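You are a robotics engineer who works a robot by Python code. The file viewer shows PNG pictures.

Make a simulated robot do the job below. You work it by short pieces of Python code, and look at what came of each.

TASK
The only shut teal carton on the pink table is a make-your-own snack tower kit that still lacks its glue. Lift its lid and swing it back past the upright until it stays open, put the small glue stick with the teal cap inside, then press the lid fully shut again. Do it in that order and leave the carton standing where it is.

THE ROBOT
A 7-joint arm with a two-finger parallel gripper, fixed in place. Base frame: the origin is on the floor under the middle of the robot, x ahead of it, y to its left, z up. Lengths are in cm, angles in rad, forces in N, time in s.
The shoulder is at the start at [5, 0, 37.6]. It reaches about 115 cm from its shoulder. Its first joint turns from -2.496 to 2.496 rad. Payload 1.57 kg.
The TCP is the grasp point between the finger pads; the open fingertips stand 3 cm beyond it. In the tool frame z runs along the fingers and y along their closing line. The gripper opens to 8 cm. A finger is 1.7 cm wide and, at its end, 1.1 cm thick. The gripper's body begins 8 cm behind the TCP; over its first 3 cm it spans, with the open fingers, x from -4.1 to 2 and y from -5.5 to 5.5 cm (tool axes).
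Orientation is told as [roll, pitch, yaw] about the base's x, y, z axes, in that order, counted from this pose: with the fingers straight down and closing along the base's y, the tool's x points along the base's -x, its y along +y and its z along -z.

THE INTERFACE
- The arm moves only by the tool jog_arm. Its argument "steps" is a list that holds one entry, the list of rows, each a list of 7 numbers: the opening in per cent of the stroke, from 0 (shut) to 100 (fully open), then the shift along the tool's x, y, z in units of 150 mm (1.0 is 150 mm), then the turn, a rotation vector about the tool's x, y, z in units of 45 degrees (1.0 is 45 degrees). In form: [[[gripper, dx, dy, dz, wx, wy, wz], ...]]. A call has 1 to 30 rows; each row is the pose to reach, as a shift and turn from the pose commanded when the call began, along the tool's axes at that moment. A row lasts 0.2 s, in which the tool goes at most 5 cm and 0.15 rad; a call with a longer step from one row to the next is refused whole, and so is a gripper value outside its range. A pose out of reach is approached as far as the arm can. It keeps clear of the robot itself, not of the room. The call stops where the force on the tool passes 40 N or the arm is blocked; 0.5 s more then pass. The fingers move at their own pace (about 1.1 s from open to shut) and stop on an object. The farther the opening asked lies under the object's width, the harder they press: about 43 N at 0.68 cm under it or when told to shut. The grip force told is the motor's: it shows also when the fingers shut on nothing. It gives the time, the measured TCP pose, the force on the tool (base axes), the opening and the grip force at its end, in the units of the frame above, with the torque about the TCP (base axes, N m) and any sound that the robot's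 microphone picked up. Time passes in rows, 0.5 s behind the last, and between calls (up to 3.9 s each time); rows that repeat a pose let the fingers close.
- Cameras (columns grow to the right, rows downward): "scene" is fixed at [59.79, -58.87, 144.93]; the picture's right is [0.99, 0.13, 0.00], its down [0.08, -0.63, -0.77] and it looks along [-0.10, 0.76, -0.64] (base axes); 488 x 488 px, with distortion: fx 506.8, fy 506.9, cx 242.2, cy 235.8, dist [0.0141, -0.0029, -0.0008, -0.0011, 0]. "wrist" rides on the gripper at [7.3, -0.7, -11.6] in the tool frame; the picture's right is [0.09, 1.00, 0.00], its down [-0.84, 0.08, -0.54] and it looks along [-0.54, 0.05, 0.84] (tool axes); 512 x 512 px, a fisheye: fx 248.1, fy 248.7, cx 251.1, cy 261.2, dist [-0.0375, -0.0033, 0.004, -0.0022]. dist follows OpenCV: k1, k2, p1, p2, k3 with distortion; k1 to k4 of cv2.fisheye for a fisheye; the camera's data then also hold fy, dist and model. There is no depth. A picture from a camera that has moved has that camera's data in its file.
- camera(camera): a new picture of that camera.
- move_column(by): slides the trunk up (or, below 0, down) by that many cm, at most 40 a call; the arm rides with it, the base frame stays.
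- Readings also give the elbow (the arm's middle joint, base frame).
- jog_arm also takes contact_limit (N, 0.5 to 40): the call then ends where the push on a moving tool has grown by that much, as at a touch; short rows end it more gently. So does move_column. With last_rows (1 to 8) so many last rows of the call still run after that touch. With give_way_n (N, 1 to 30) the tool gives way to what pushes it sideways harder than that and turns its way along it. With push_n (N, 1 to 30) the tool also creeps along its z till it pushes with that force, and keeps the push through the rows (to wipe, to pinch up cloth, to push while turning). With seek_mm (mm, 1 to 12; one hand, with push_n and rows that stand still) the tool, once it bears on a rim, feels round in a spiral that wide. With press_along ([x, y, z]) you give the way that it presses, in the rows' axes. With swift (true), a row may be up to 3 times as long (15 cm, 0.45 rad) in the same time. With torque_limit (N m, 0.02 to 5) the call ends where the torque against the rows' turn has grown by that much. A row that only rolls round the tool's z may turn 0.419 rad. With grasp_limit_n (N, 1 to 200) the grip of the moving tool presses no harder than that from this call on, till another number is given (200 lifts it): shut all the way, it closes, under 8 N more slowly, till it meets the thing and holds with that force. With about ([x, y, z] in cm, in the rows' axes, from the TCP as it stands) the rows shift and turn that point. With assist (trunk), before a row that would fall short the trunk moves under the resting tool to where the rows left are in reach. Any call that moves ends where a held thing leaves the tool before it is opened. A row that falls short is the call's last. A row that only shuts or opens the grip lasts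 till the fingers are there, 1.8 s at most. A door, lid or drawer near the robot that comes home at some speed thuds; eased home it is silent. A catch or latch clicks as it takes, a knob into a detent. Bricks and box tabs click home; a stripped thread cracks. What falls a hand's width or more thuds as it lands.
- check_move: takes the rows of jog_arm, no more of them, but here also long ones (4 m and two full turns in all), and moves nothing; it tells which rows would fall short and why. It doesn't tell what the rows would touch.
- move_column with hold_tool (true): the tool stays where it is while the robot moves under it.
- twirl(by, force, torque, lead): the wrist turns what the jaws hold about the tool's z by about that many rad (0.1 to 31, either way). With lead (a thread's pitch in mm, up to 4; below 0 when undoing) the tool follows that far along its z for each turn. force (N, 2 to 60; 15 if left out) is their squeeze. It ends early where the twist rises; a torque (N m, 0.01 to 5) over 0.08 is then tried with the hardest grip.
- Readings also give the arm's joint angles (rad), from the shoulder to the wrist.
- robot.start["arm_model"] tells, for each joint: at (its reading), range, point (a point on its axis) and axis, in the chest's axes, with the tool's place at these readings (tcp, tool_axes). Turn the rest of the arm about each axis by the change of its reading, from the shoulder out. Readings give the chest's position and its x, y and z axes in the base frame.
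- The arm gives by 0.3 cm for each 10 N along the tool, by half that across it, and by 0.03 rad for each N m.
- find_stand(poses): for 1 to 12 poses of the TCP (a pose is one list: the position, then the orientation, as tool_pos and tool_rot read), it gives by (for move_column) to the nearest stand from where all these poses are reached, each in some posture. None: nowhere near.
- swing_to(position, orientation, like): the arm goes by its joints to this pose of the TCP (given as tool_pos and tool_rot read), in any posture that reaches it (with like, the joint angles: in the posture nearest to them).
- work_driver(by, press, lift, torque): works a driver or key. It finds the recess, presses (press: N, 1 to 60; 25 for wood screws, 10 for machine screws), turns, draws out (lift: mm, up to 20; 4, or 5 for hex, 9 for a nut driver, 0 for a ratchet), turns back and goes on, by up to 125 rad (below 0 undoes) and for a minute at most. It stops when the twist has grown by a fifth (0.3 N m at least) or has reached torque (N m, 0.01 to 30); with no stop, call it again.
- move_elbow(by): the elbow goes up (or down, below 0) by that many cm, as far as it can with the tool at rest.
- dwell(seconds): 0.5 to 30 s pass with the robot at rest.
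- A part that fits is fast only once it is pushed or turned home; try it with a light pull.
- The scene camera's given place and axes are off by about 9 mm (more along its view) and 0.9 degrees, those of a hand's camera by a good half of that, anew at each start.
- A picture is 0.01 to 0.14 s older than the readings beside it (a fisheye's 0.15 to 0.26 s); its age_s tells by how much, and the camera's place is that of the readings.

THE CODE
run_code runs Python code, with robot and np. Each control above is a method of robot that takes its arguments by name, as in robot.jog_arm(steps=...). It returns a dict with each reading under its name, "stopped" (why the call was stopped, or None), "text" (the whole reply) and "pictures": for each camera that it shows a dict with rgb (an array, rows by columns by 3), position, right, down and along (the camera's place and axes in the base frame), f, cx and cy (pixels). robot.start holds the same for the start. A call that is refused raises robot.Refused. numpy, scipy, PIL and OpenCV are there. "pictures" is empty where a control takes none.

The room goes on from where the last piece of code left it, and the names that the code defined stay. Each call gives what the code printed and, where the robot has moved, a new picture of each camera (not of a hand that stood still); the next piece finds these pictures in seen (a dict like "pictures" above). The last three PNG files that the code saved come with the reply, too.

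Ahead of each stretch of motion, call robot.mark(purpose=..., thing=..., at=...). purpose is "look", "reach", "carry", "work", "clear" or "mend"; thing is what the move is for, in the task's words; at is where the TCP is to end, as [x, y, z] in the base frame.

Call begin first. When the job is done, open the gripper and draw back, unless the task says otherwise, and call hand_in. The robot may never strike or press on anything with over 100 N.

Request:
begin()

```text
The code runs in /workdir/runs/start0.
t: 0.0
tool_pos: [49.06, -20.66, 73.67]
tool_rot: [0.0, 0.002, -0.001]
force: [0.2, 0.5, -1.2]
wrist_torque: [-0.05, 0.01, 0.02]
finger_gap: 8.01
grip_force: 0.1
joint angles: [0.192, 0.12, 0.117, 0.175, -0.246, 0.686, -0.393]
elbow: [26.9, -11.64, 96.0]
trunk travel left (down, up): [-9.6, 11.4]
chest position: [0.03, 0.06, 46.11]
chest axes: [[1.0, 0.0, -0.0013], [0.0, 1.0, -0.0001], [0.0013, 0.0001, 1.0]]
at 0 s; pictures: scene, wrist
```

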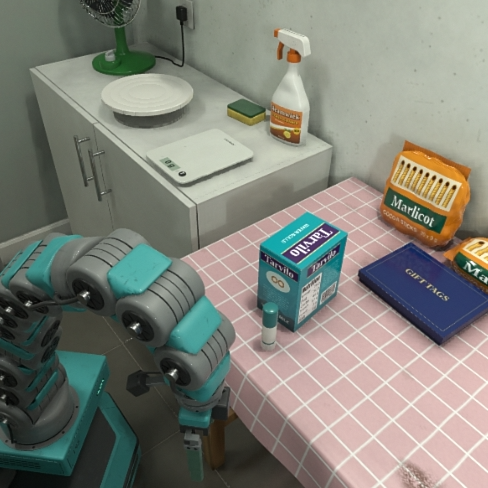

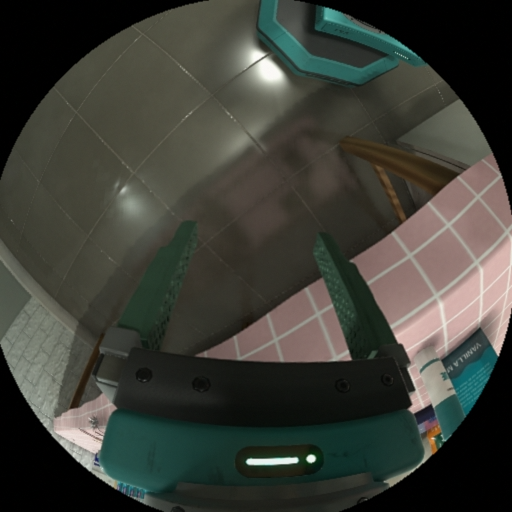

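```python
import cv2, json
from PIL import Image
s=robot.start
for k,v in s.items():
    if k not in('pictures',): print(k, v)
for c,p in s['pictures'].items():
    print(c,{k:v for k,v in p.items() if k!='rgb'})
def crop(p,box,sc,name):
    im=Image.fromarray(np.asarray(p['rgb']).astype(np.uint8)).crop(box)
    im=im.resize((int(im.width*sc),int(im.height*sc)),Image.LANCZOS); im.save(name)
crop(s['pictures']['scene'],(230,190,390,370),6,'a.png')
crop(s['pictures']['scene'],(0,0,488,488),2,'b.png')
crop(s['pictures']['wrist'],(0,0,512,512),2,'c.png')
```

```text
stopped None
text t: 0.0
tool_pos: [49.06, -20.66, 73.67]
tool_rot: [0.0, 0.002, -0.001]
force: [0.2, 0.5, -1.2]
wrist_torque: [-0.05, 0.01, 0.02]
finger_gap: 8.01
grip_force: 0.1
joint angles: [0.192, 0.12, 0.117, 0.175, -0.246, 0.686, -0.393]
elbow: [26.9, -11.64, 96.0]
trunk travel left (down, up): [-9.6, 11.4]
chest position: [0.03, 0.06, 46.11]
chest axes: [[1.0, 0.0, -0.0013], [0.0, 1.0, -0.0001], [0.0013, 0.0001, 1.0]]
t 0.0
tool_pos [49.06, -20.66, 73.67]
tool_rot [0.0, 0.002, -0.001]
force [0.2, 0.5, -1.2]
wrist_torque [-0.05, 0.01, 0.02]
finger_gap 8.01
grip_force 0.1
joint angles [0.192, 0.12, 0.117, 0.175, -0.246, 0.686, -0.393]
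elbow [26.9, -11.64, 96.0]
trunk travel left (down, up) [-9.6, 11.4]
chest position [0.03, 0.06, 46.11]
chest axes [[1.0, 0.0, -0.0013], [0.0, 1.0, -0.0001], [0.0013, 0.0001, 1.0]]
arm_model {'at': [0.19129, 0.12113, 0.11641, 0.17418, -0.24662, 0.68661, -0.3927], 'range': [[-2.46091, 2.46091], [-0.41888, 0.64577], [-0.62832, 0.62832], [-0.29671, 0.64577], [-2.86234, 2.86234], [-0.68068, 0.68068], [-3.00197, 3.00197]], 'point': [[4.95, 0.0, -8.47], [7.47, -0.5, 14.17], [12.3, -2.29, 27.58], [27.03, -11.57, 49.83], [32.89, -14.0, 53.21], [48.78, -20.59, 49.22], [48.79, -20.59, 43.22]], 'axis': [[0.0013, 0.0001, -1.0], [0.5706, 2.9452, 0.0009], [1.8363, -0.3555, -0.7083], [1.0613, 3.7584, 0.8648], [0.8148, -0.3384, 0.4707], [1.1493, 2.7711, 0.0026], [0.0014, 0.0004, -1.0]], 'slides': [False, False, False, False, False, False, False], 'tcp': [48.81, -20.58, 27.72], 'tool_axes': [[-1.0, 0.0004, -0.0014], [0.0004, 1.0, 0.0004], [0.0014, 0.0004, -1.0]]}
scene {'position': array([ 59.79, -58.87, 144.93]), 'right': array([0.9919, 0.1273, 0.    ]), 'down': array([ 0.0813, -0.6332, -0.7697]), 'along': array([-0.098 ,  0.7634, -0.6384]), 'f': 506.8, 'cx': 242.2, 'cy': 235.8, 'fy': 506.9, 'dist': array([ 0.0141, -0.0029, -0.0008, -0.0011,  0.    ]), 'model': 'radial', 'age_s': 0.025}
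wrist {'position': array([ 41.75, -21.25,  85.47]), 'right': array([-0.0925,  0.9957, -0.0011]), 'down': array([0.8375, 0.0784, 0.5408]), 'along': array([ 0.5385,  0.049 , -0.8412]), 'f': 248.1, 'cx': 251.1, 'cy': 261.2, 'fy': 248.7, 'dist': array([-0.0375, -0.0033,  0.004 , -0.0022]), 'model': 'fisheye', 'age_s': 0.177}
at 0 s; pictures: a.png, b.png, c.png
```

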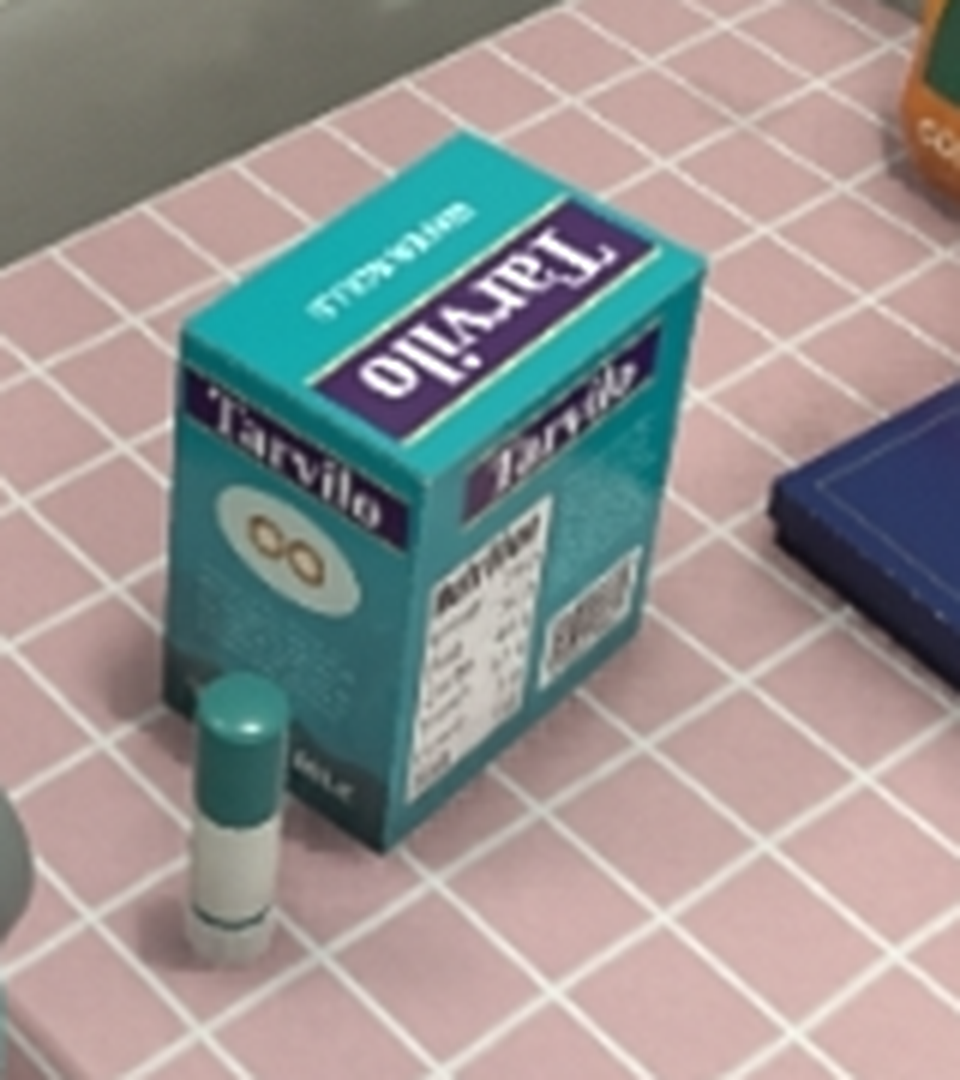

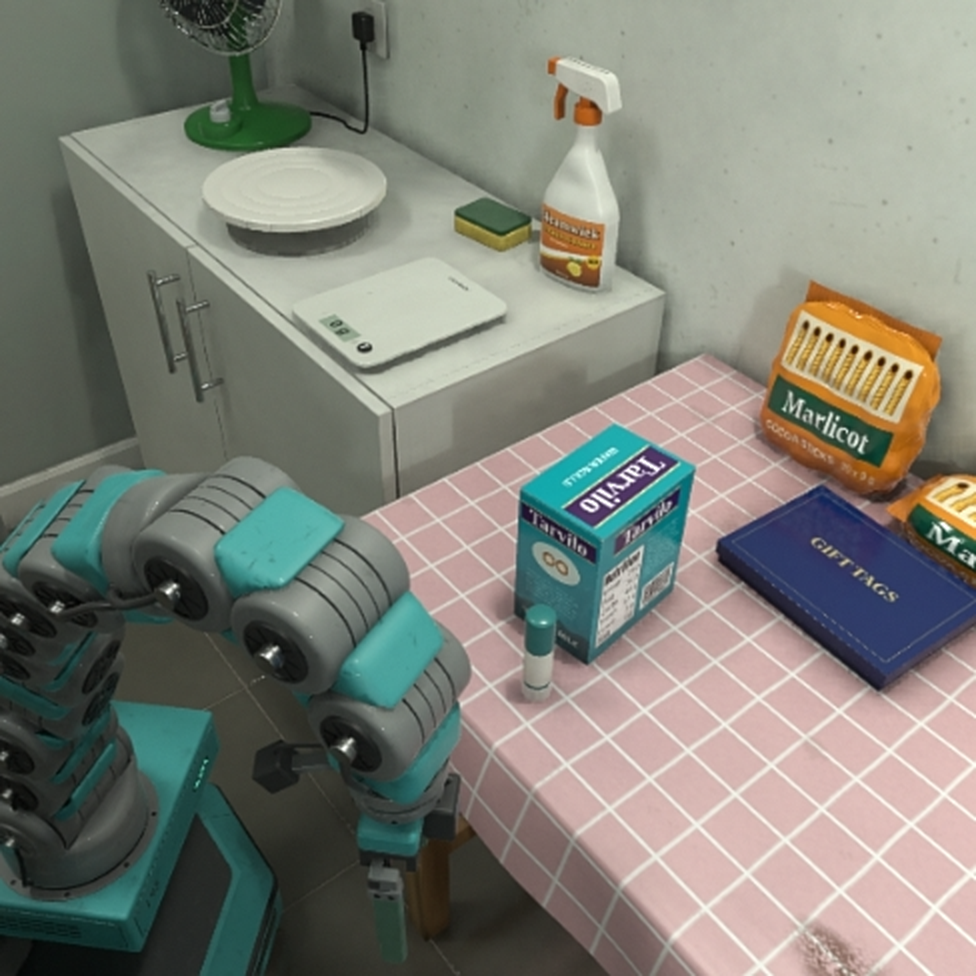

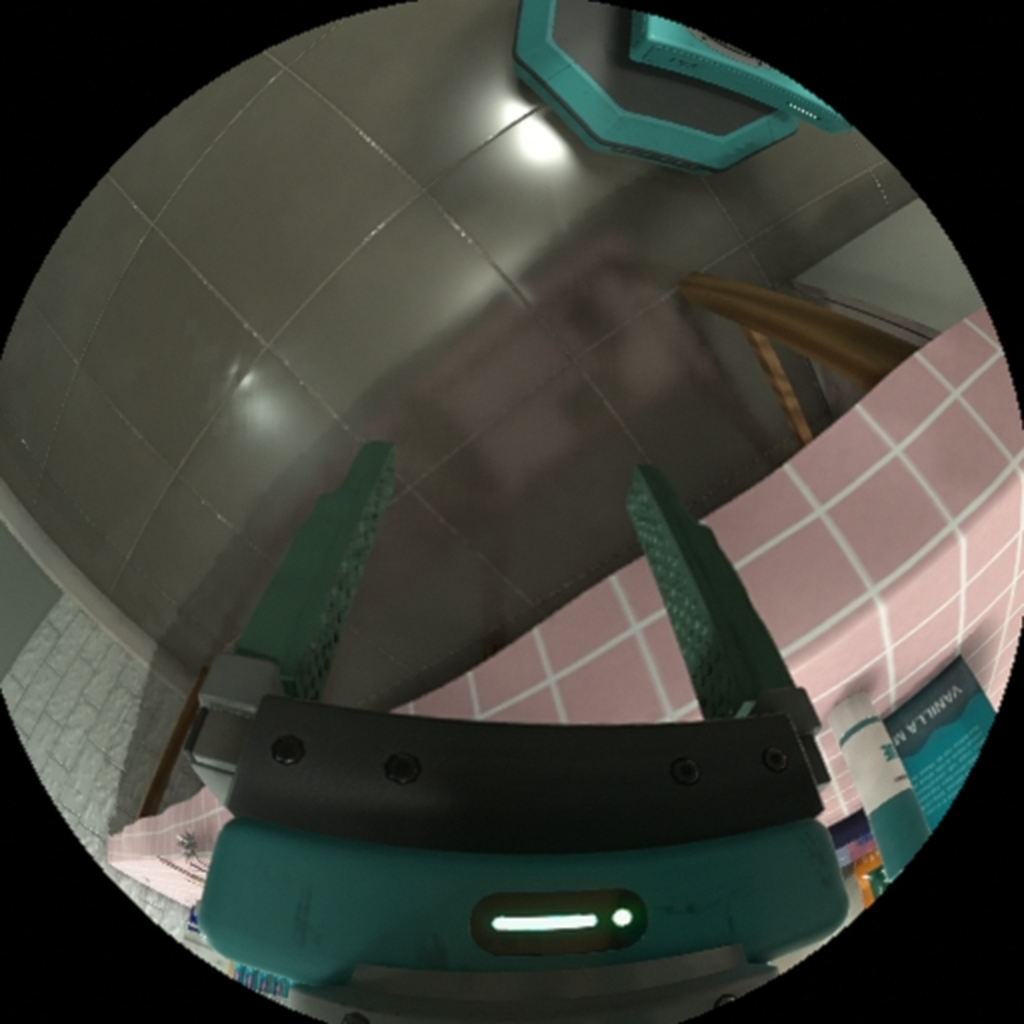

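```python
from scipy.spatial.transform import Rotation as Rot
from scipy.optimize import least_squares
np.set_printoptions(precision=3,suppress=True,linewidth=150)
def K(p): return np.array([[p['f'],0,p['cx']],[0,p['fy'],p['cy']],[0,0,1.]])
def ray(p,u,v):
    pt=np.array([[[u,v]]],float)
    if p['model']=='fisheye':
        xd=(u-p['cx'])/p['f']; yd=(v-p['cy'])/p['fy']; td=np.hypot(xd,yd); k=p['dist']; t=td
        for _ in range(30):
            t=t-(t*(1+k[0]*t**2+k[1]*t**4+k[2]*t**6+k[3]*t**8)-td)/(1+3*k[0]*t**2+5*k[1]*t**4+7*k[2]*t**6+9*k[3]*t**8)
        c=np.array([np.sin(t)*xd/max(td,1e-9),np.sin(t)*yd/max(td,1e-9),np.cos(t)])
    else:
        x,y=cv2.undistortPoints(pt,K(p),np.array(p['dist']))[0,0]; c=np.array([x,y,1.])
    d=c[0]*np.array(p['right'])+c[1]*np.array(p['down'])+c[2]*np.array(p['along'])
    return np.array(p['position'],float),d/np.linalg.norm(d)
def proj(p,X):
    X=np.atleast_2d(np.array(X,float))-np.array(p['position'])
    c=np.stack([X@p['right'],X@p['down'],X@p['along']],1)
    k=p['dist']
    if p['model']=='fisheye':
        r=np.hypot(c[:,0],c[:,1]); t=np.arctan2(r,c[:,2]); td=t*(1+k[0]*t**2+k[1]*t**4+k[2]*t**6+k[3]*t**8)
        return np.stack([p['cx']+p['f']*td*c[:,0]/r,p['cy']+p['fy']*td*c[:,1]/r],1)
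    return cv2.projectPoints(c,np.zeros(3),np.zeros(3),K(p),np.array(k))[0][:,0]
def onz(p,u,v,z):
    o,d=ray(p,u,v); return o+d*(z-o[2])/d[2]
def tri(*rs):
    A=np.zeros((3,3));b=np.zeros(3)
    for o,d in rs:
        M=np.eye(3)-np.outer(d,d);A+=M;b+=M@o
    X=np.linalg.solve(A,b)
    return X,[float(np.linalg.norm(np.cross(X-o,d))) for o,d in rs]
S0=s['pictures']['scene'];W0=s['pictures']['wrist']
def cs(x,y,box=(230,190),sc=6): return (box[0]+(x+.5)/sc-.5,box[1]+(y+.5)/sc-.5)
crop(W0,(392,300,512,460),6,'a.png')
print(tri(ray(S0,*cs(163,700)),ray(W0,480.5,328)))
print(tri(ray(S0,*cs(228,945)),ray(W0,425,352)))
print(tri(ray(S0,*cs(240,810)),ray(W0,446,402)))
print(proj(S0,[[49.06,-20.66-4.5,70.67],[49.06,-20.66+4.5,70.67],[41.75,-21.25,85.47]]))
ims=[robot.camera(camera='scene') for i in range(8)]
print(ims[0].keys())
```

```text
(array([54.3  ,  4.467, 75.516]), [0.09972280221387264, 0.09972280221387494])
(array([56.951, -3.814, 75.106]), [0.4438616480910826, 0.4438616480910783])
(array([57.048, -3.848, 80.945]), [0.42340389251157384, 0.4234038925115775])
[[198.575 475.025]
 [209.532 418.853]
 [144.934 387.664]]
dict_keys(['stopped', 'text', 'taken', 'pictures'])
at 0 s; pictures: a.png
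```

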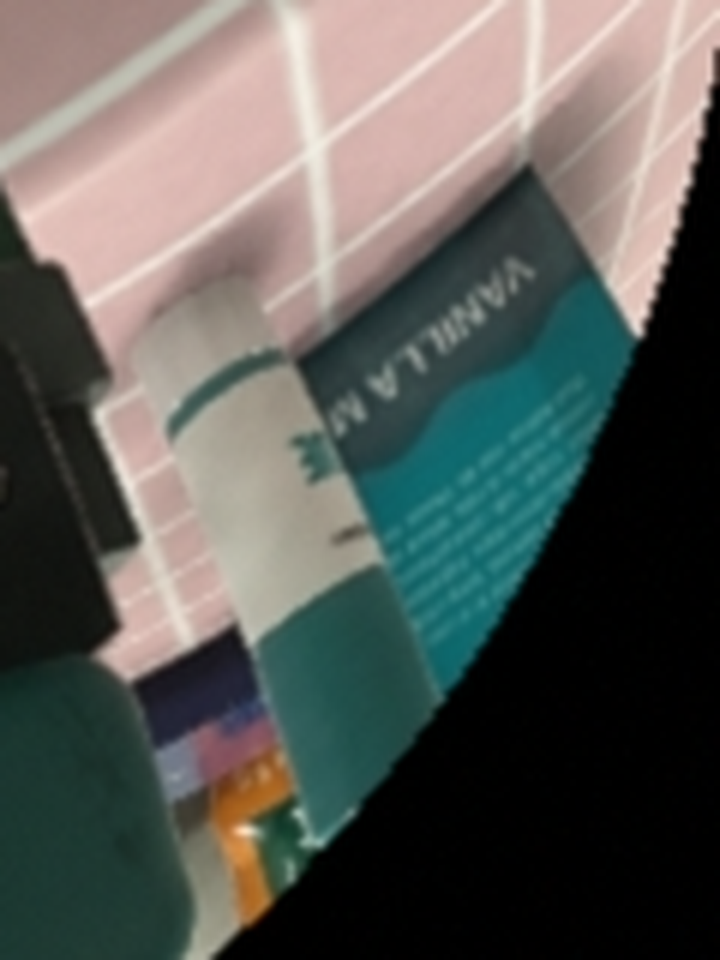

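```python
avg=np.mean([i['pictures']['scene']['rgb'].astype(float) for i in ims],0)
SA=dict(S0);SA['rgb']=avg
crop(SA,(250,200,360,290),10,'a.png')
obs={'A_t':cs(183,325),'B_t':cs(428,478),'C_t':cs(708,258),'D_t':cs(462,130),'A_b':cs(163,700),'B_b':cs(385,853),'C_b':cs(642,632)}
def boxpts(q,z0):
    x,y,a,w,l,h=q
    e1=np.array([np.cos(a),np.sin(a),0]);e2=np.array([-np.sin(a),np.cos(a),0]);c=np.array([x,y,z0])
    d={}
    for n,(i,j) in {'A':(-1,-1),'B':(1,-1),'C':(1,1),'D':(-1,1)}.items():
        d[n+'_b']=c+i*w/2*e1+j*l/2*e2; d[n+'_t']=d[n+'_b']+[0,0,h]
    return d
for z0 in (75,75.5):
    r=least_squares(lambda q:np.concatenate([proj(S0,boxpts(q,z0)[k])[0]-v for k,v in obs.items()]),[62,7,-.6,9,14,14])
    print(z0,r.x,r.fun);print(boxpts(r.x,z0))
print([onz(S0,*u,75.3) for u in [(352,177),(184,257),(232,360),(340,470)]])
print([onz(S0,*u,75.3) for u in [(359,280),(440,345)]])
```

```text
75 [61.761  7.278 -0.643  8.79  12.559 15.203] [-0.734 -0.008 -0.325 -0.088 -0.311  0.135  0.159 -0.131  0.816 -0.124  0.477  0.338  0.06  -0.133]
{'A_b': array([54.478,  4.89 , 75.   ]), 'A_t': array([54.478,  4.89 , 90.203]), 'B_b': array([61.511, -0.383, 75.   ]), 'B_t': array([61.511, -0.383, 90.203]), 'C_b': array([69.044,  9.667, 75.   ]), 'C_t': array([69.044,  9.667, 90.203]), 'D_b': array([62.011, 14.939, 75.   ]), 'D_t': array([62.011, 14.939, 90.203])}
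75.5 [61.747  6.805 -0.643  8.728 12.469 15.095] [-0.734 -0.008 -0.325 -0.088 -0.311  0.135  0.159 -0.131  0.816 -0.124  0.477  0.338  0.06  -0.133]
{'A_b': array([54.516,  4.434, 75.5  ]), 'A_t': array([54.516,  4.434, 90.595]), 'B_b': array([61.499, -0.801, 75.5  ]), 'B_t': array([61.499, -0.801, 90.595]), 'C_b': array([68.978,  9.177, 75.5  ]), 'C_t': array([68.978,  9.177, 90.595]), 'D_b': array([61.995, 14.411, 75.5  ]), 'D_t': array([61.995, 14.411, 90.595])}
[array([73.41 , 50.716, 75.3  ]), array([38.146, 16.131, 75.3  ]), array([51.54 , -7.865, 75.3  ]), array([ 68.956, -24.111,  75.3  ])]
[array([73.381, 13.915, 75.3  ]), array([86.312, -0.269, 75.3  ])]
at 0 s; pictures: a.png
```

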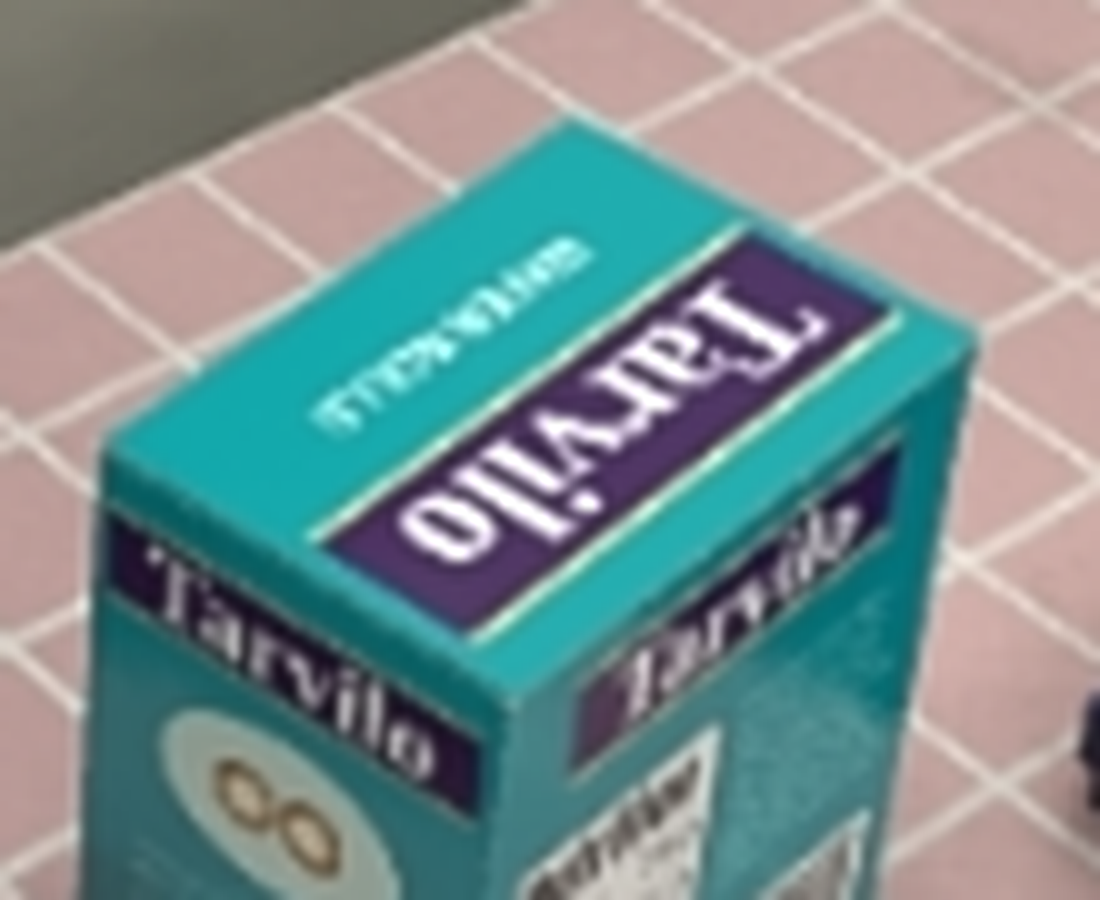

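```python
from scipy.spatial.transform import Slerp
from scipy.interpolate import CubicSpline, PchipInterpolator
R0=np.diag([-1.,1,-1])
def rpy2R(r): return Rot.from_euler('xyz',r).as_matrix()@R0
def R2rpy(R): return Rot.from_matrix(R@R0).as_euler('xyz')
cur={'p':np.array(s['tool_pos']),'R':rpy2R(s['tool_rot']),'g':100}
def torows(poses):
    rows=[]
    for p,R,g in poses:
        d=cur['R'].T@(np.array(p)-cur['p'])/15
        w=Rot.from_matrix(cur['R'].T@R).as_rotvec()/(np.pi/4)
        rows.append([float(g),*map(float,d),*map(float,w)])
    return rows
def path(wps,step=3.5,astep=0.11,ease=True,n=None):
    P=np.array([cur['p']]+[w[0] for w in wps],float);Rs=Rot.from_matrix([cur['R']]+[w[1] for w in wps]);G=[cur['g']]+[w[2] for w in wps]
    seg=[max(np.linalg.norm(P[i+1]-P[i])/step,(Rs[i].inv()*Rs[i+1]).magnitude()/astep,1e-3) for i in range(len(wps))]
    T=np.r_[0,np.cumsum(seg)]
    if n is None: n=int(np.ceil(T[-1]*(1.2 if ease else 1)))
    u=np.arange(1,n+1)/n
    if ease: u=0.6*u+0.4*(3*u**2-2*u**3)
    t=np.clip(u*T[-1],0,T[-1])
    f=PchipInterpolator(T,P);sl=Slerp(T,Rs)
    return [(f(x),sl(x).as_matrix(),float(np.interp(x,T,G))) for x in t]
def show(r):
    print(r['text'])
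def go(poses,**kw):
    r=robot.jog_arm(steps=[torows(poses)],**kw)
    if r['stopped'] or any(k in kw for k in('give_way_n','push_n')):
        cur['p']=np.array(r['tool_pos']);cur['R']=rpy2R(r['tool_rot'])
    else:
        cur['p']=np.array(poses[-1][0],float);cur['R']=poses[-1][1]
    cur['g']=poses[-1][2]
    show(r);return r
def chk(poses):
    r=robot.check_move(steps=[torows(poses)]);print(r['text']);return r
yaw=-0.643
e1=np.array([np.cos(yaw),np.sin(yaw),0]);e2=np.array([-np.sin(yaw),np.cos(yaw),0]);ez=np.array([0,0,1.])
F=np.array([58.25,9.6,90.4])
for pit in(-0.5,-0.9,-1.2,-1.5,-1.8):
    p=F-4*e1
    print(pit,robot.find_stand(poses=[[*map(float,p),0,pit,yaw]])['text'])
for z in (75,80,85,90): print(z,onz(S0,196,204,z),onz(S0,332,147,z),onz(S0,30,69,z),onz(S0,288,140,z))
pl=path([([48,-15,88],rpy2R([0,-0.15,-0.1]),70),([47,0,98],rpy2R([0,-0.5,-0.35]),35),(F-10*e1+5*ez,rpy2R([0,-0.9,yaw]),0)])
print(len(pl));chk(pl)
```

```text
-0.5 by: 10.0
-0.9 by: 10.0
-1.2 by: 0.0
-1.5 by: 0.0
-1.8 by: 0.0
75 [36.865 34.92  75.   ] [68.601 65.629 75.   ] [-37.432 107.104  75.   ] [56.425 67.99  75.   ]
80 [38.504 28.214 80.   ] [67.971 56.727 80.   ] [-30.48   95.237  80.   ] [56.665 58.919 80.   ]
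85 [40.144 21.508 85.   ] [67.341 47.826 85.   ] [-23.529  83.37   85.   ] [56.906 49.849 85.   ]
90 [41.783 14.802 90.   ] [66.711 38.924 90.   ] [-16.578  71.503  90.   ] [57.147 40.778 90.   ]
18
would fall short: row 1, 2, 3, 4, 5, 6, 7, 8, 9, 10, 11, 12, 13, 14, 15 (row 1: joint 6 at its end (1 is at the shoulder); short by 1.4 cm and 0.017 rad; another posture of the arm reaches the last pose; with assist the robot looks for a place from which the rows are in reach)
at 0 s; pictures: scene, wrist
```

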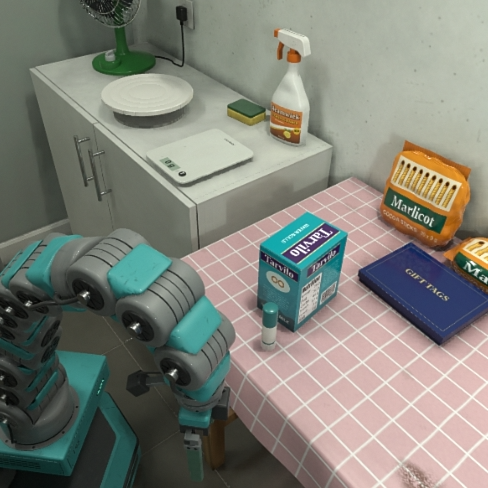

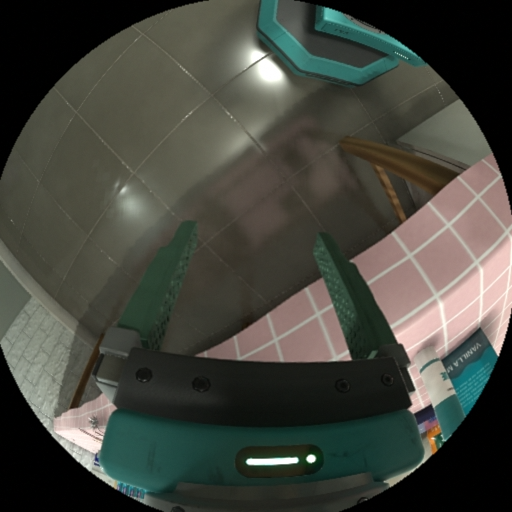

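```python
am=s['arm_model'];lim=np.array(am['range'])
def Rx(a):c,s_=np.cos(a),np.sin(a);return np.array([[1,0,0],[0,c,-s_],[0,s_,c]])
def Ry(a):c,s_=np.cos(a),np.sin(a);return np.array([[c,0,s_],[0,1,0],[-s_,0,c]])
def Rz(a):c,s_=np.cos(a),np.sin(a);return np.array([[c,-s_,0],[s_,c,0],[0,0,1]])
def fk(q,cz=46.11,pts=False):
    p=np.array([4.95,0,cz]);R=Rz(-q[0]);L=[p]
    for f,a,n in((Ry,q[1],3),(Rx,q[2],2),(Ry,q[3],4)):
        for _ in range(n):
            R=R@f(a);p=p+7.2*R[:,2];L.append(p)
    R=R@Rz(q[4]);p=p+6.32*R[:,2];L.append(p)
    for l in(7.2,7.2,21.5):
        R=R@Ry(q[5]);p=p+l*R[:,2];L.append(p)
    R=R@Rz(q[6])
    return (p,R,np.array(L)) if pts else (p,R)
print(fk(am['at'],0,True))
def ik(p,R,cz,q0,w=0.02,m=0.01):
    q0=np.clip(q0,lim[:,0]+m+1e-4,lim[:,1]-m-1e-4)
    def f(q):
        a,B=fk(q,cz);return np.r_[a-p,20*Rot.from_matrix(B@R.T).as_rotvec(),w*(q-q0)*[1,3,2,4,1,3,1]]
    r=least_squares(f,q0,bounds=(lim[:,0]+m,lim[:,1]-m))
    return r.x,np.linalg.norm(r.fun[:3]),np.linalg.norm(r.fun[3:6])/20
q0=np.array(am['at'])
for cz in(46.1,57):
  for z in(84,92,101):
    for pit in(0,-0.2,-0.4,-0.6,-0.8):
        q,e,ea=ik(np.array([61.7,7,z]),rpy2R([0,pit,0.12]),cz,np.array([-.1,.1,0,.2,0,.6,0]))
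        print(cz,z,pit,q,round(e,2),round(ea,3))
print()
for cz in(46.1,57):
  for pit in(-0.6,-0.9,-1.2,-1.5,-1.8):
    q,e,ea=ik(F-4*e1,rpy2R([0,pit,yaw]),cz,np.array([-.4,.1,0,.2,0,.4,0]));print(cz,pit,q,round(e,2),round(ea,3))
```

```text
(array([ 48.875, -20.577,  27.644]), array([[-1.,  0., -0.],
       [ 0.,  1.,  0.],
       [ 0.,  0., -1.]]), array([[  4.95 ,   0.   ,   0.   ],
       [  5.804,  -0.165,   7.147],
       [  7.5  ,  -0.494,  14.137],
       [ 10.012,  -0.98 ,  20.867],
       [ 12.349,  -2.285,  27.551],
       [ 14.478,  -4.389,  34.099],
       [ 17.72 ,  -6.683,  40.105],
       [ 21.976,  -9.098,  45.386],
       [ 27.118, -11.56 ,  49.783],
       [ 32.991, -13.995,  53.163],
       [ 38.146, -16.132,  56.13 ],
       [ 44.667, -18.836,  54.714],
       [ 48.881, -20.582,  49.144],
       [ 48.875, -20.577,  27.644]]))
46.1 84 0 [-0.123  0.158 -0.     0.091  0.     0.671  0.003] 3.29 0.29
46.1 84 -0.2 [-0.123  0.162  0.     0.076 -0.001  0.671  0.003] 1.59 0.139
46.1 84 -0.4 [-0.116  0.159 -0.003  0.075  0.006  0.655  0.003] 0.0 0.0
46.1 84 -0.6 [-0.115  0.079 -0.004  0.206  0.008  0.493  0.001] 0.0 0.0
46.1 84 -0.8 [-0.117  0.023 -0.004  0.302  0.009  0.355 -0.001] 0.0 0.0
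46.1 92 0 [-0.123  0.146  0.     0.062 -0.     0.671  0.003] 5.14 0.443
46.1 92 -0.2 [-0.123  0.152  0.     0.045 -0.001  0.671  0.003] 3.45 0.293
46.1 92 -0.4 [-0.124  0.159  0.     0.027 -0.002  0.671  0.002] 1.73 0.144
46.1 92 -0.6 [-0.117  0.164 -0.002  0.013  0.004  0.666  0.003] 0.0 0.0
46.1 92 -0.8 [-0.114  0.066 -0.004  0.182  0.008  0.473  0.001] 0.0 0.0
46.1 101 0 [-0.123  0.141  0.     0.022 -0.     0.671  0.003] 7.51 0.617
46.1 101 -0.2 [-0.123  0.149  0.     0.004 -0.001  0.671  0.002] 5.86 0.468
46.1 101 -0.4 [-0.124  0.158 -0.    -0.016 -0.002  0.671  0.002] 4.18 0.322
46.1 101 -0.6 [-0.124  0.169 -0.    -0.039 -0.003  0.671  0.002] 2.45 0.179
46.1 101 -0.8 [-0.124  0.183 -0.    -0.066 -0.003  0.671  0.002] 0.63 0.043
57 84 0 [-0.123  0.188 -0.     0.119  0.     0.671  0.003] 1.0 0.089
57 84 -0.2 [-0.115  0.157 -0.004  0.161  0.007  0.608  0.002] 0.0 0.0
57 84 -0.4 [-0.116  0.094 -0.004  0.26   0.008  0.473  0.   ] 0.0 0.0
57 84 -0.6 [-0.118  0.043 -0.004  0.344  0.008  0.346 -0.001] 0.0 0.0
57 84 -0.8 [-0.12   0.002 -0.003  0.418  0.007  0.221 -0.   ] 0.0 0.0
57 92 0 [-0.123  0.164 -0.     0.1    0.     0.671  0.003] 2.66 0.236
57 92 -0.2 [-0.123  0.168  0.     0.085 -0.001  0.671  0.003] 0.95 0.084
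57 92 -0.4 [-0.115  0.131 -0.004  0.14   0.007  0.595  0.002] 0.0 0.0
57 92 -0.6 [-0.116  0.065 -0.004  0.249  0.008  0.45   0.   ] 0.0 0.0
57 92 -0.8 [-0.118  0.014 -0.004  0.337  0.008  0.317 -0.001] 0.0 0.0
57 101 0 [-0.123  0.148  0.     0.07  -0.     0.671  0.003] 4.68 0.407
57 101 -0.2 [-0.123  0.154  0.     0.053 -0.001  0.671  0.003] 2.99 0.256
57 101 -0.4 [-0.124  0.16   0.     0.036 -0.002  0.671  0.002] 1.27 0.106
57 101 -0.6 [-0.115  0.131 -0.003  0.081  0.007  0.608  0.003] 0.0 0.0
57 101 -0.8 [-0.115  0.052 -0.004  0.215  0.009  0.442  0.   ] 0.0 0.0

46.1 -0.6 [-0.556  0.124 -0.019  0.098 -0.607  0.671  0.84 ] 0.54 0.05
46.1 -0.9 [-0.195  0.064 -0.217  0.179 -0.321  0.563  0.919] 0.0 0.0
46.1 -1.2 [-0.095 -0.004 -0.363  0.272 -0.235  0.427  1.029] 0.0 0.0
46.1 -1.5 [-0.045 -0.056 -0.537  0.338 -0.158  0.314  1.182] 0.0 0.0
46.1 -1.8 [-0.22  -0.037 -0.618  0.413 -0.582  0.263  1.681] 0.0 0.0
57 -0.6 [-0.199  0.064 -0.178  0.237 -0.138  0.544  0.943] 0.0 0.0
57 -0.9 [-0.16   0.01  -0.322  0.313 -0.091  0.429  1.021] 0.0 0.0
57 -1.2 [-0.169 -0.029 -0.494  0.374 -0.029  0.331  1.14 ] 0.0 0.0
57 -1.5 [-0.312 -0.024 -0.618  0.436 -0.228  0.266  1.481] 0.0 0.0
57 -1.8 [-0.51   0.032 -0.618  0.505 -0.808  0.282  2.117] 0.0 0.0
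at 0 s; pictures: none, as the robot has not moved
```

```python
pre=F-9*e1+4*ez
robot.mark(purpose='reach',thing='lid of the teal carton',at=[float(x) for x in pre])
r=robot.move_column(by=11);show(r)
cur['p']=np.array(r['tool_pos']);cur['R']=rpy2R(r['tool_rot'])
pl=path([([48.5,-12,91],rpy2R([0,-0.45,-0.25]),75),([48,2,95],rpy2R([0,-0.8,-0.42]),50),(pre,rpy2R([0,-1.0,yaw]),30)])
c=chk(pl)
if 'would fall short' not in c['text']:
    r=go(pl)
```

```text
t: 1.9
tool_pos: [48.97, -20.57, 84.68]
tool_rot: [0.0, 0.002, -0.001]
force: [0.3, 0.2, 0.4]
wrist_torque: [-0.01, -0.01, -0.04]
finger_gap: 8.01
grip_force: 0.1
joint angles: [0.202, 0.122, 0.112, 0.175, -0.236, 0.686, -0.394]
elbow: [27.24, -11.5, 107.01]
trunk travel left (down, up): [-20.6, 0.4]
chest position: [0.05, 0.03, 57.07]
chest axes: [[1.0, -0.0001, -0.0013], [0.0001, 1.0, -0.0001], [0.0013, 0.0001, 1.0]]
every row is in reach
t: 8.0
tool_pos: [50.96, 15.0, 94.45]
tool_rot: [0.001, -1.004, -0.642]
force: [-0.3, 0.5, 0.0]
wrist_torque: [0.0, 0.02, -0.01]
finger_gap: 2.31
grip_force: 0.1
joint angles: [-0.604, 0.021, -0.166, 0.332, -0.628, 0.487, 1.295]
elbow: [12.74, 16.12, 107.15]
joints allow a turn about the tool's z of: [0.0, -4.538]
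trunk travel left (down, up): [-20.6, 0.4]
chest position: [0.03, 0.11, 57.05]
chest axes: [[1.0, 0.0, -0.0003], [0.0, 1.0, -0.002], [0.0003, 0.002, 1.0]]
at 8 s; pictures: scene, wrist
```

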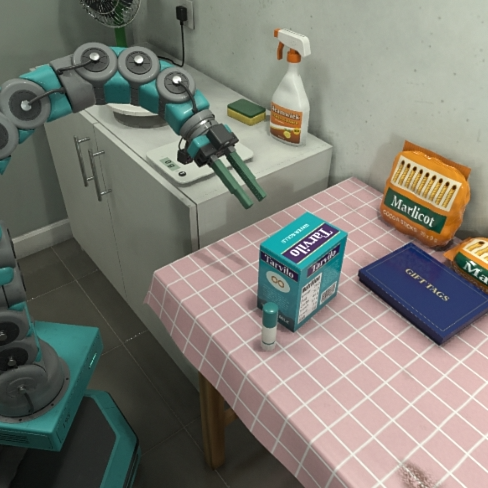

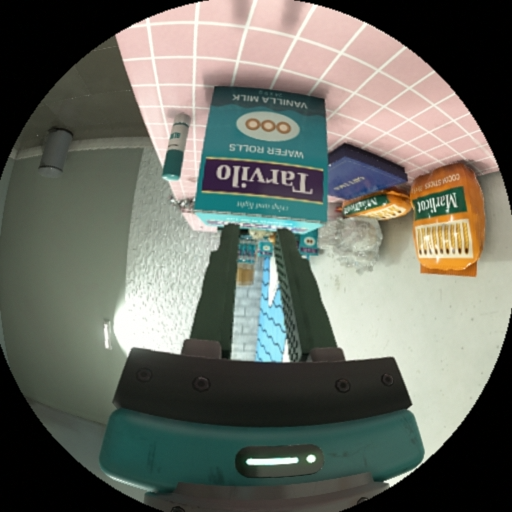

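```python
def avgpic(c,n=8):
    ps=[robot.camera(camera=c)['pictures'][c] for _ in range(n)]
    p=dict(ps[-1]);p['rgb']=np.mean([x['rgb'].astype(float) for x in ps],0);return p
W1=avgpic('wrist');S1=avgpic('scene')
crop(W1,(180,170,345,260),8,'a.png')
crop(W1,(150,70,350,260),5,'b.png')
crop(S1,(160,100,300,230),7,'c.png')
print({k:v for k,v in W1.items() if k!='rgb'})
```

```text
{'position': array([39.63, 22.67, 94.68]), 'right': array([ 0.556,  0.828, -0.078]), 'down': array([0.04 , 0.067, 0.997]), 'along': array([ 0.83 , -0.557,  0.004]), 'f': 248.1, 'cx': 251.1, 'cy': 261.2, 'fy': 248.7, 'dist': array([-0.037, -0.003,  0.004, -0.002]), 'model': 'fisheye', 'age_s': 0.171}
at 8 s; pictures: a.png, b.png, c.png
```

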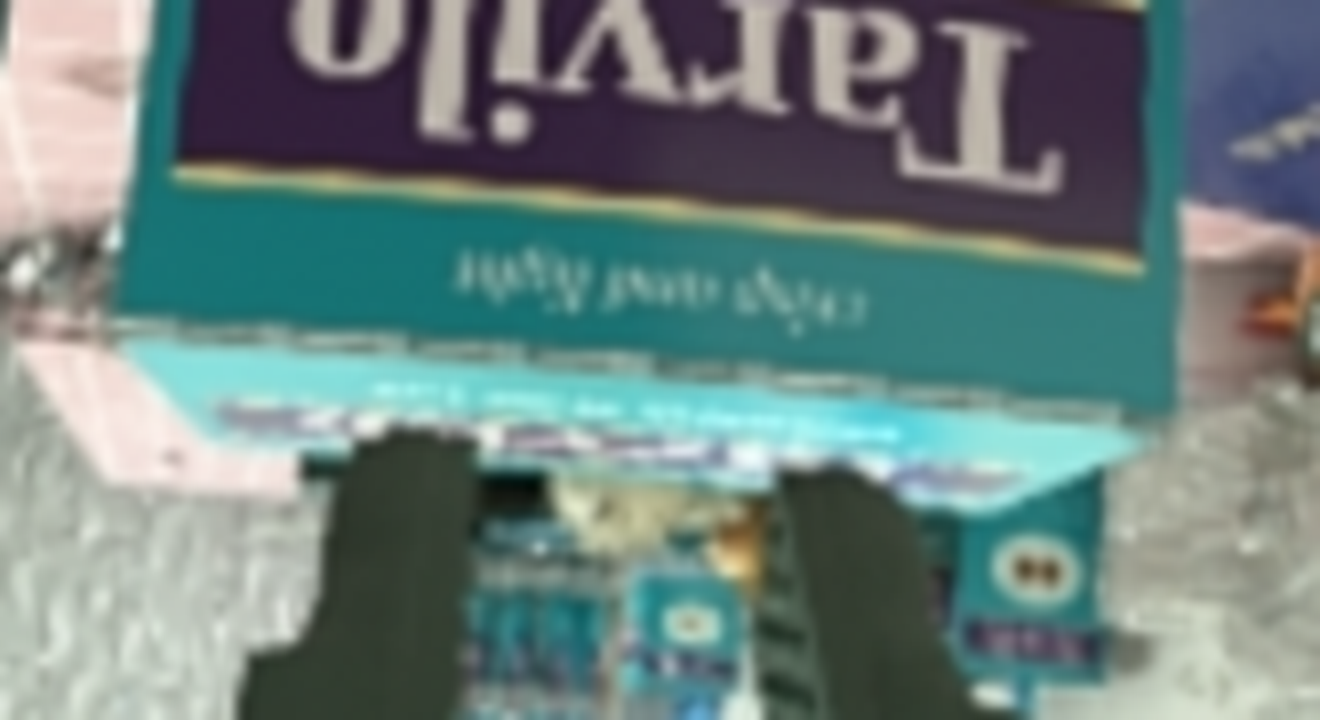

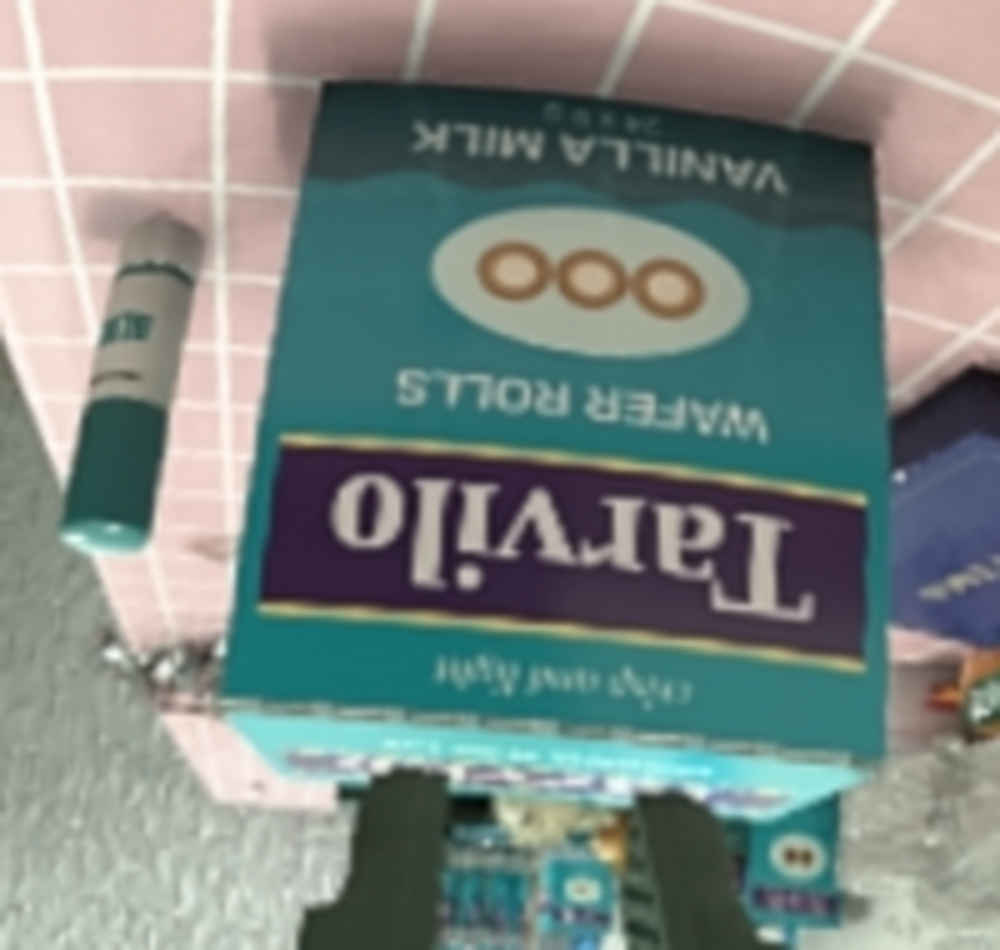

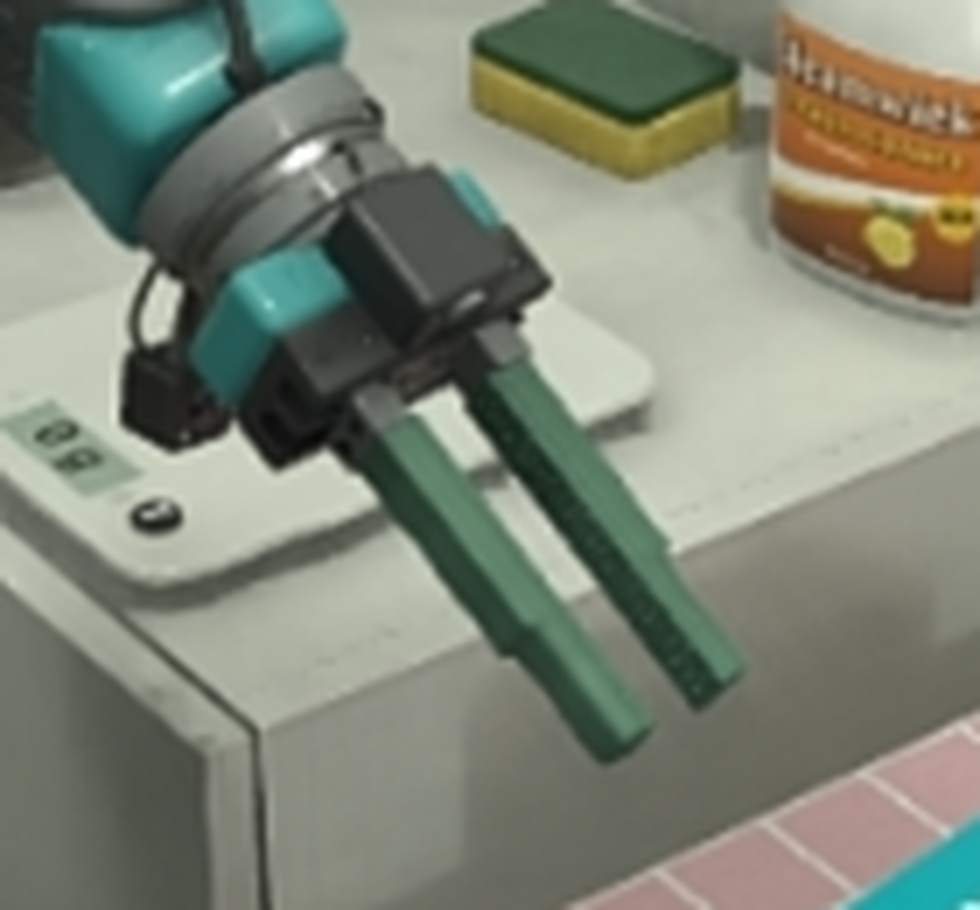

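```python
def tile(items,name,sc=16,rs=Image.BICUBIC,flip=False,cols=2):
    ims_=[]
    for p,(u,v),h in items:
        im=Image.fromarray(np.clip(np.asarray(p['rgb']),0,255).astype(np.uint8)).crop((u-h,v-h,u+h,v+h)).resize((2*h*sc,2*h*sc),rs)
        ims_.append(im.rotate(180) if flip else im)
    w=ims_[0].width;rows=(len(ims_)+cols-1)//cols
    o=Image.new('RGB',(cols*(w+4),rows*(w+4)))
    for i,im in enumerate(ims_):o.paste(im,((i%cols)*(w+4),(i//cols)*(w+4)))
    o.save(name)
S1=avgpic('scene',20);W1=avgpic('wrist',20)
tile([(S1,(262,248),16),(S1,(307,215),16),(S1,(301,270),16),(S1,(345,236),16)],'a.png')
tile([(W1,(200,210),16),(W1,(320,222),16)],'b.png',sc=20)
crop(W1,(215,215,345,275),10,'c.png')
```

```text
at 8 s; pictures: a.png, b.png, c.png
```

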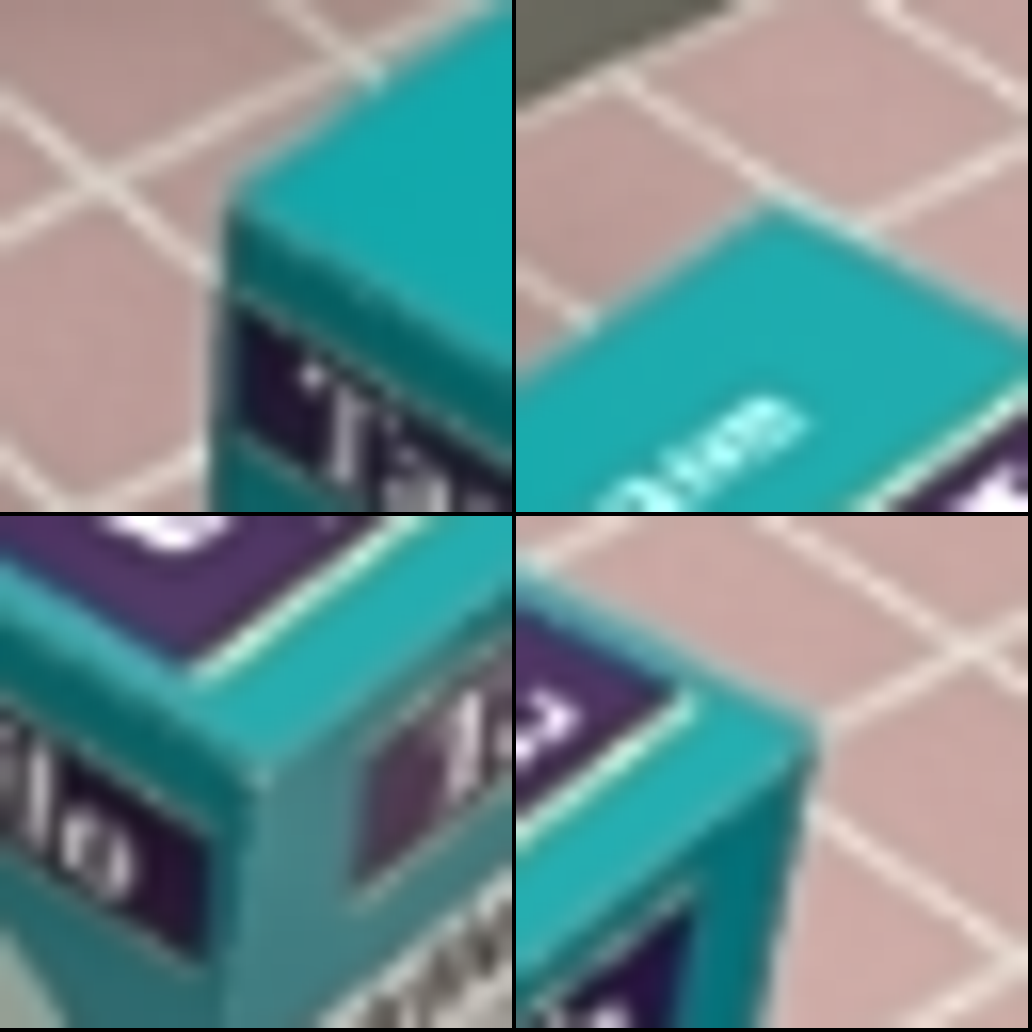

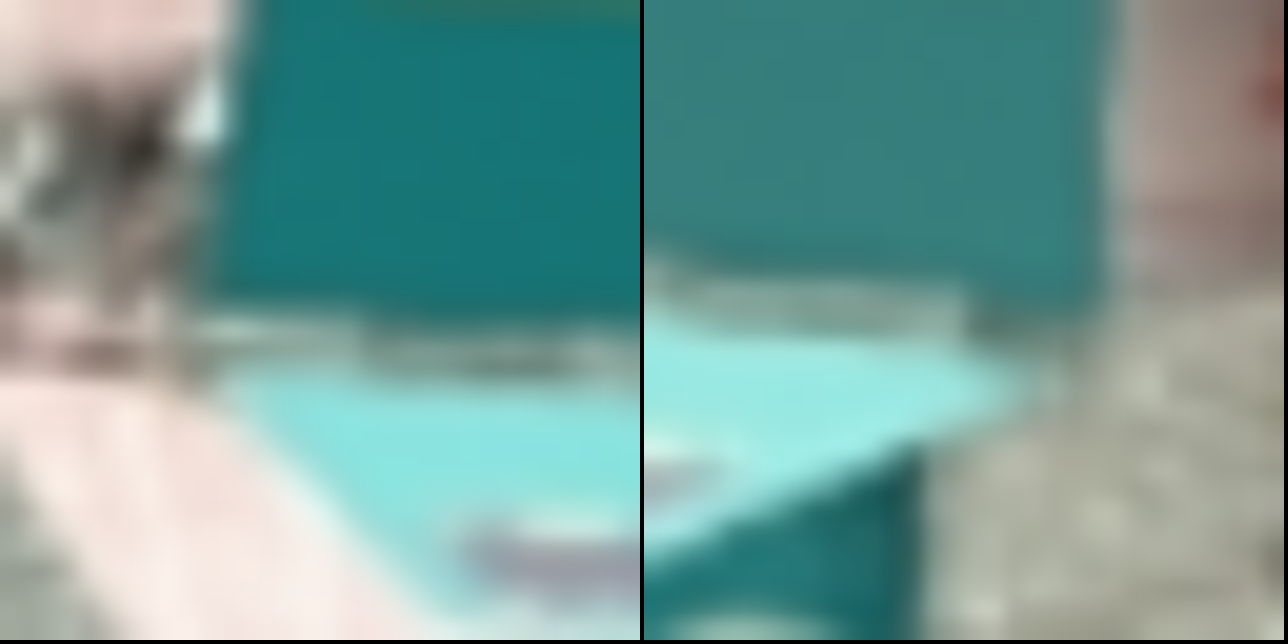

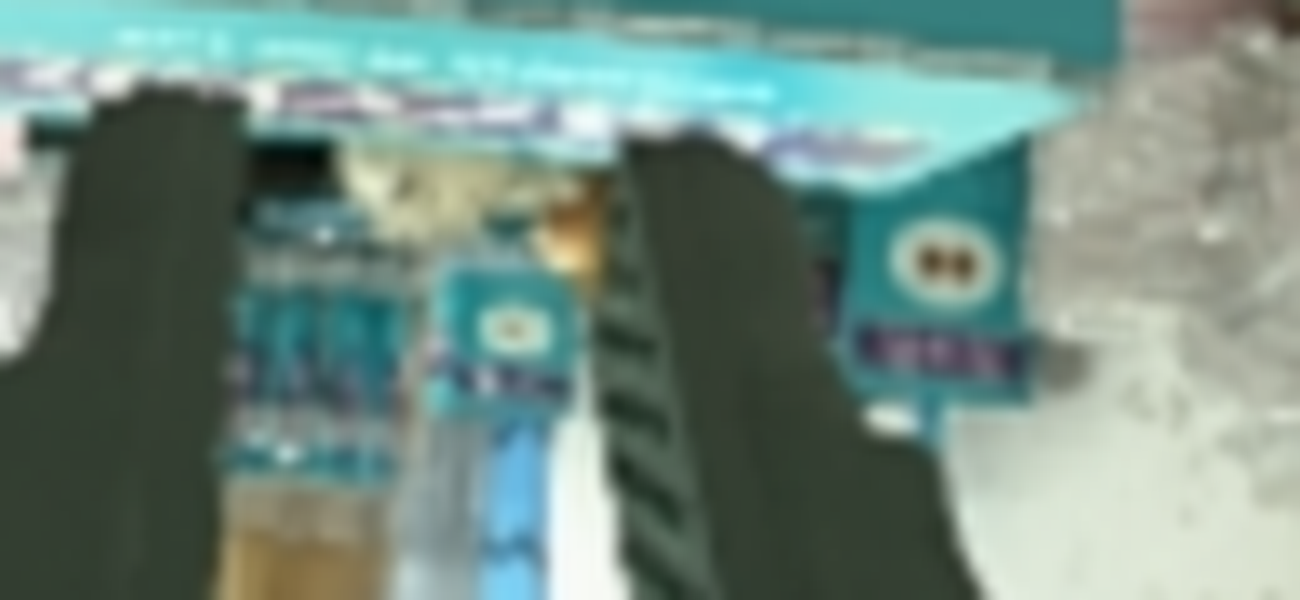

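```python
def corr(p,x):
    # x: shift (cm) and turn (rad) in camera's own axes
    B=np.stack([p['right'],p['down'],p['along']],1);U,_,Vt=np.linalg.svd(B);B=U@Vt
    q=dict(p);q['position']=np.array(p['position'])+B@x[:3];B2=B@Rot.from_rotvec(x[3:6]).as_matrix()
    q['right'],q['down'],q['along']=B2.T;return q
T0=(np.array(s['tool_pos']),rpy2R(s['tool_rot']));T1=(np.array(r['tool_pos']),rpy2R(r['tool_rot']))
def ortho(p,z,name=None,x0=35,x1=85,y0=-20,y1=30,res=20):
    xs=np.arange(x0,x1,1/res);ys=np.arange(y1,y0,-1/res);X,Y=np.meshgrid(xs,ys)
    uv=proj(p,np.stack([X.ravel(),Y.ravel(),np.full(X.size,z)],1)).reshape(*X.shape,2).astype(np.float32)
    im=cv2.remap(np.clip(p['rgb'],0,255).astype(np.uint8),uv[...,0],uv[...,1],cv2.INTER_CUBIC)
    if name:Image.fromarray(im).save(name)
    return im
ortho(S1,75.3,'a.png');ortho(W1,75.3,'b.png');ortho(W0,75.3,'c.png');
```

```text
at 8 s; pictures: a.png, b.png, c.png
```

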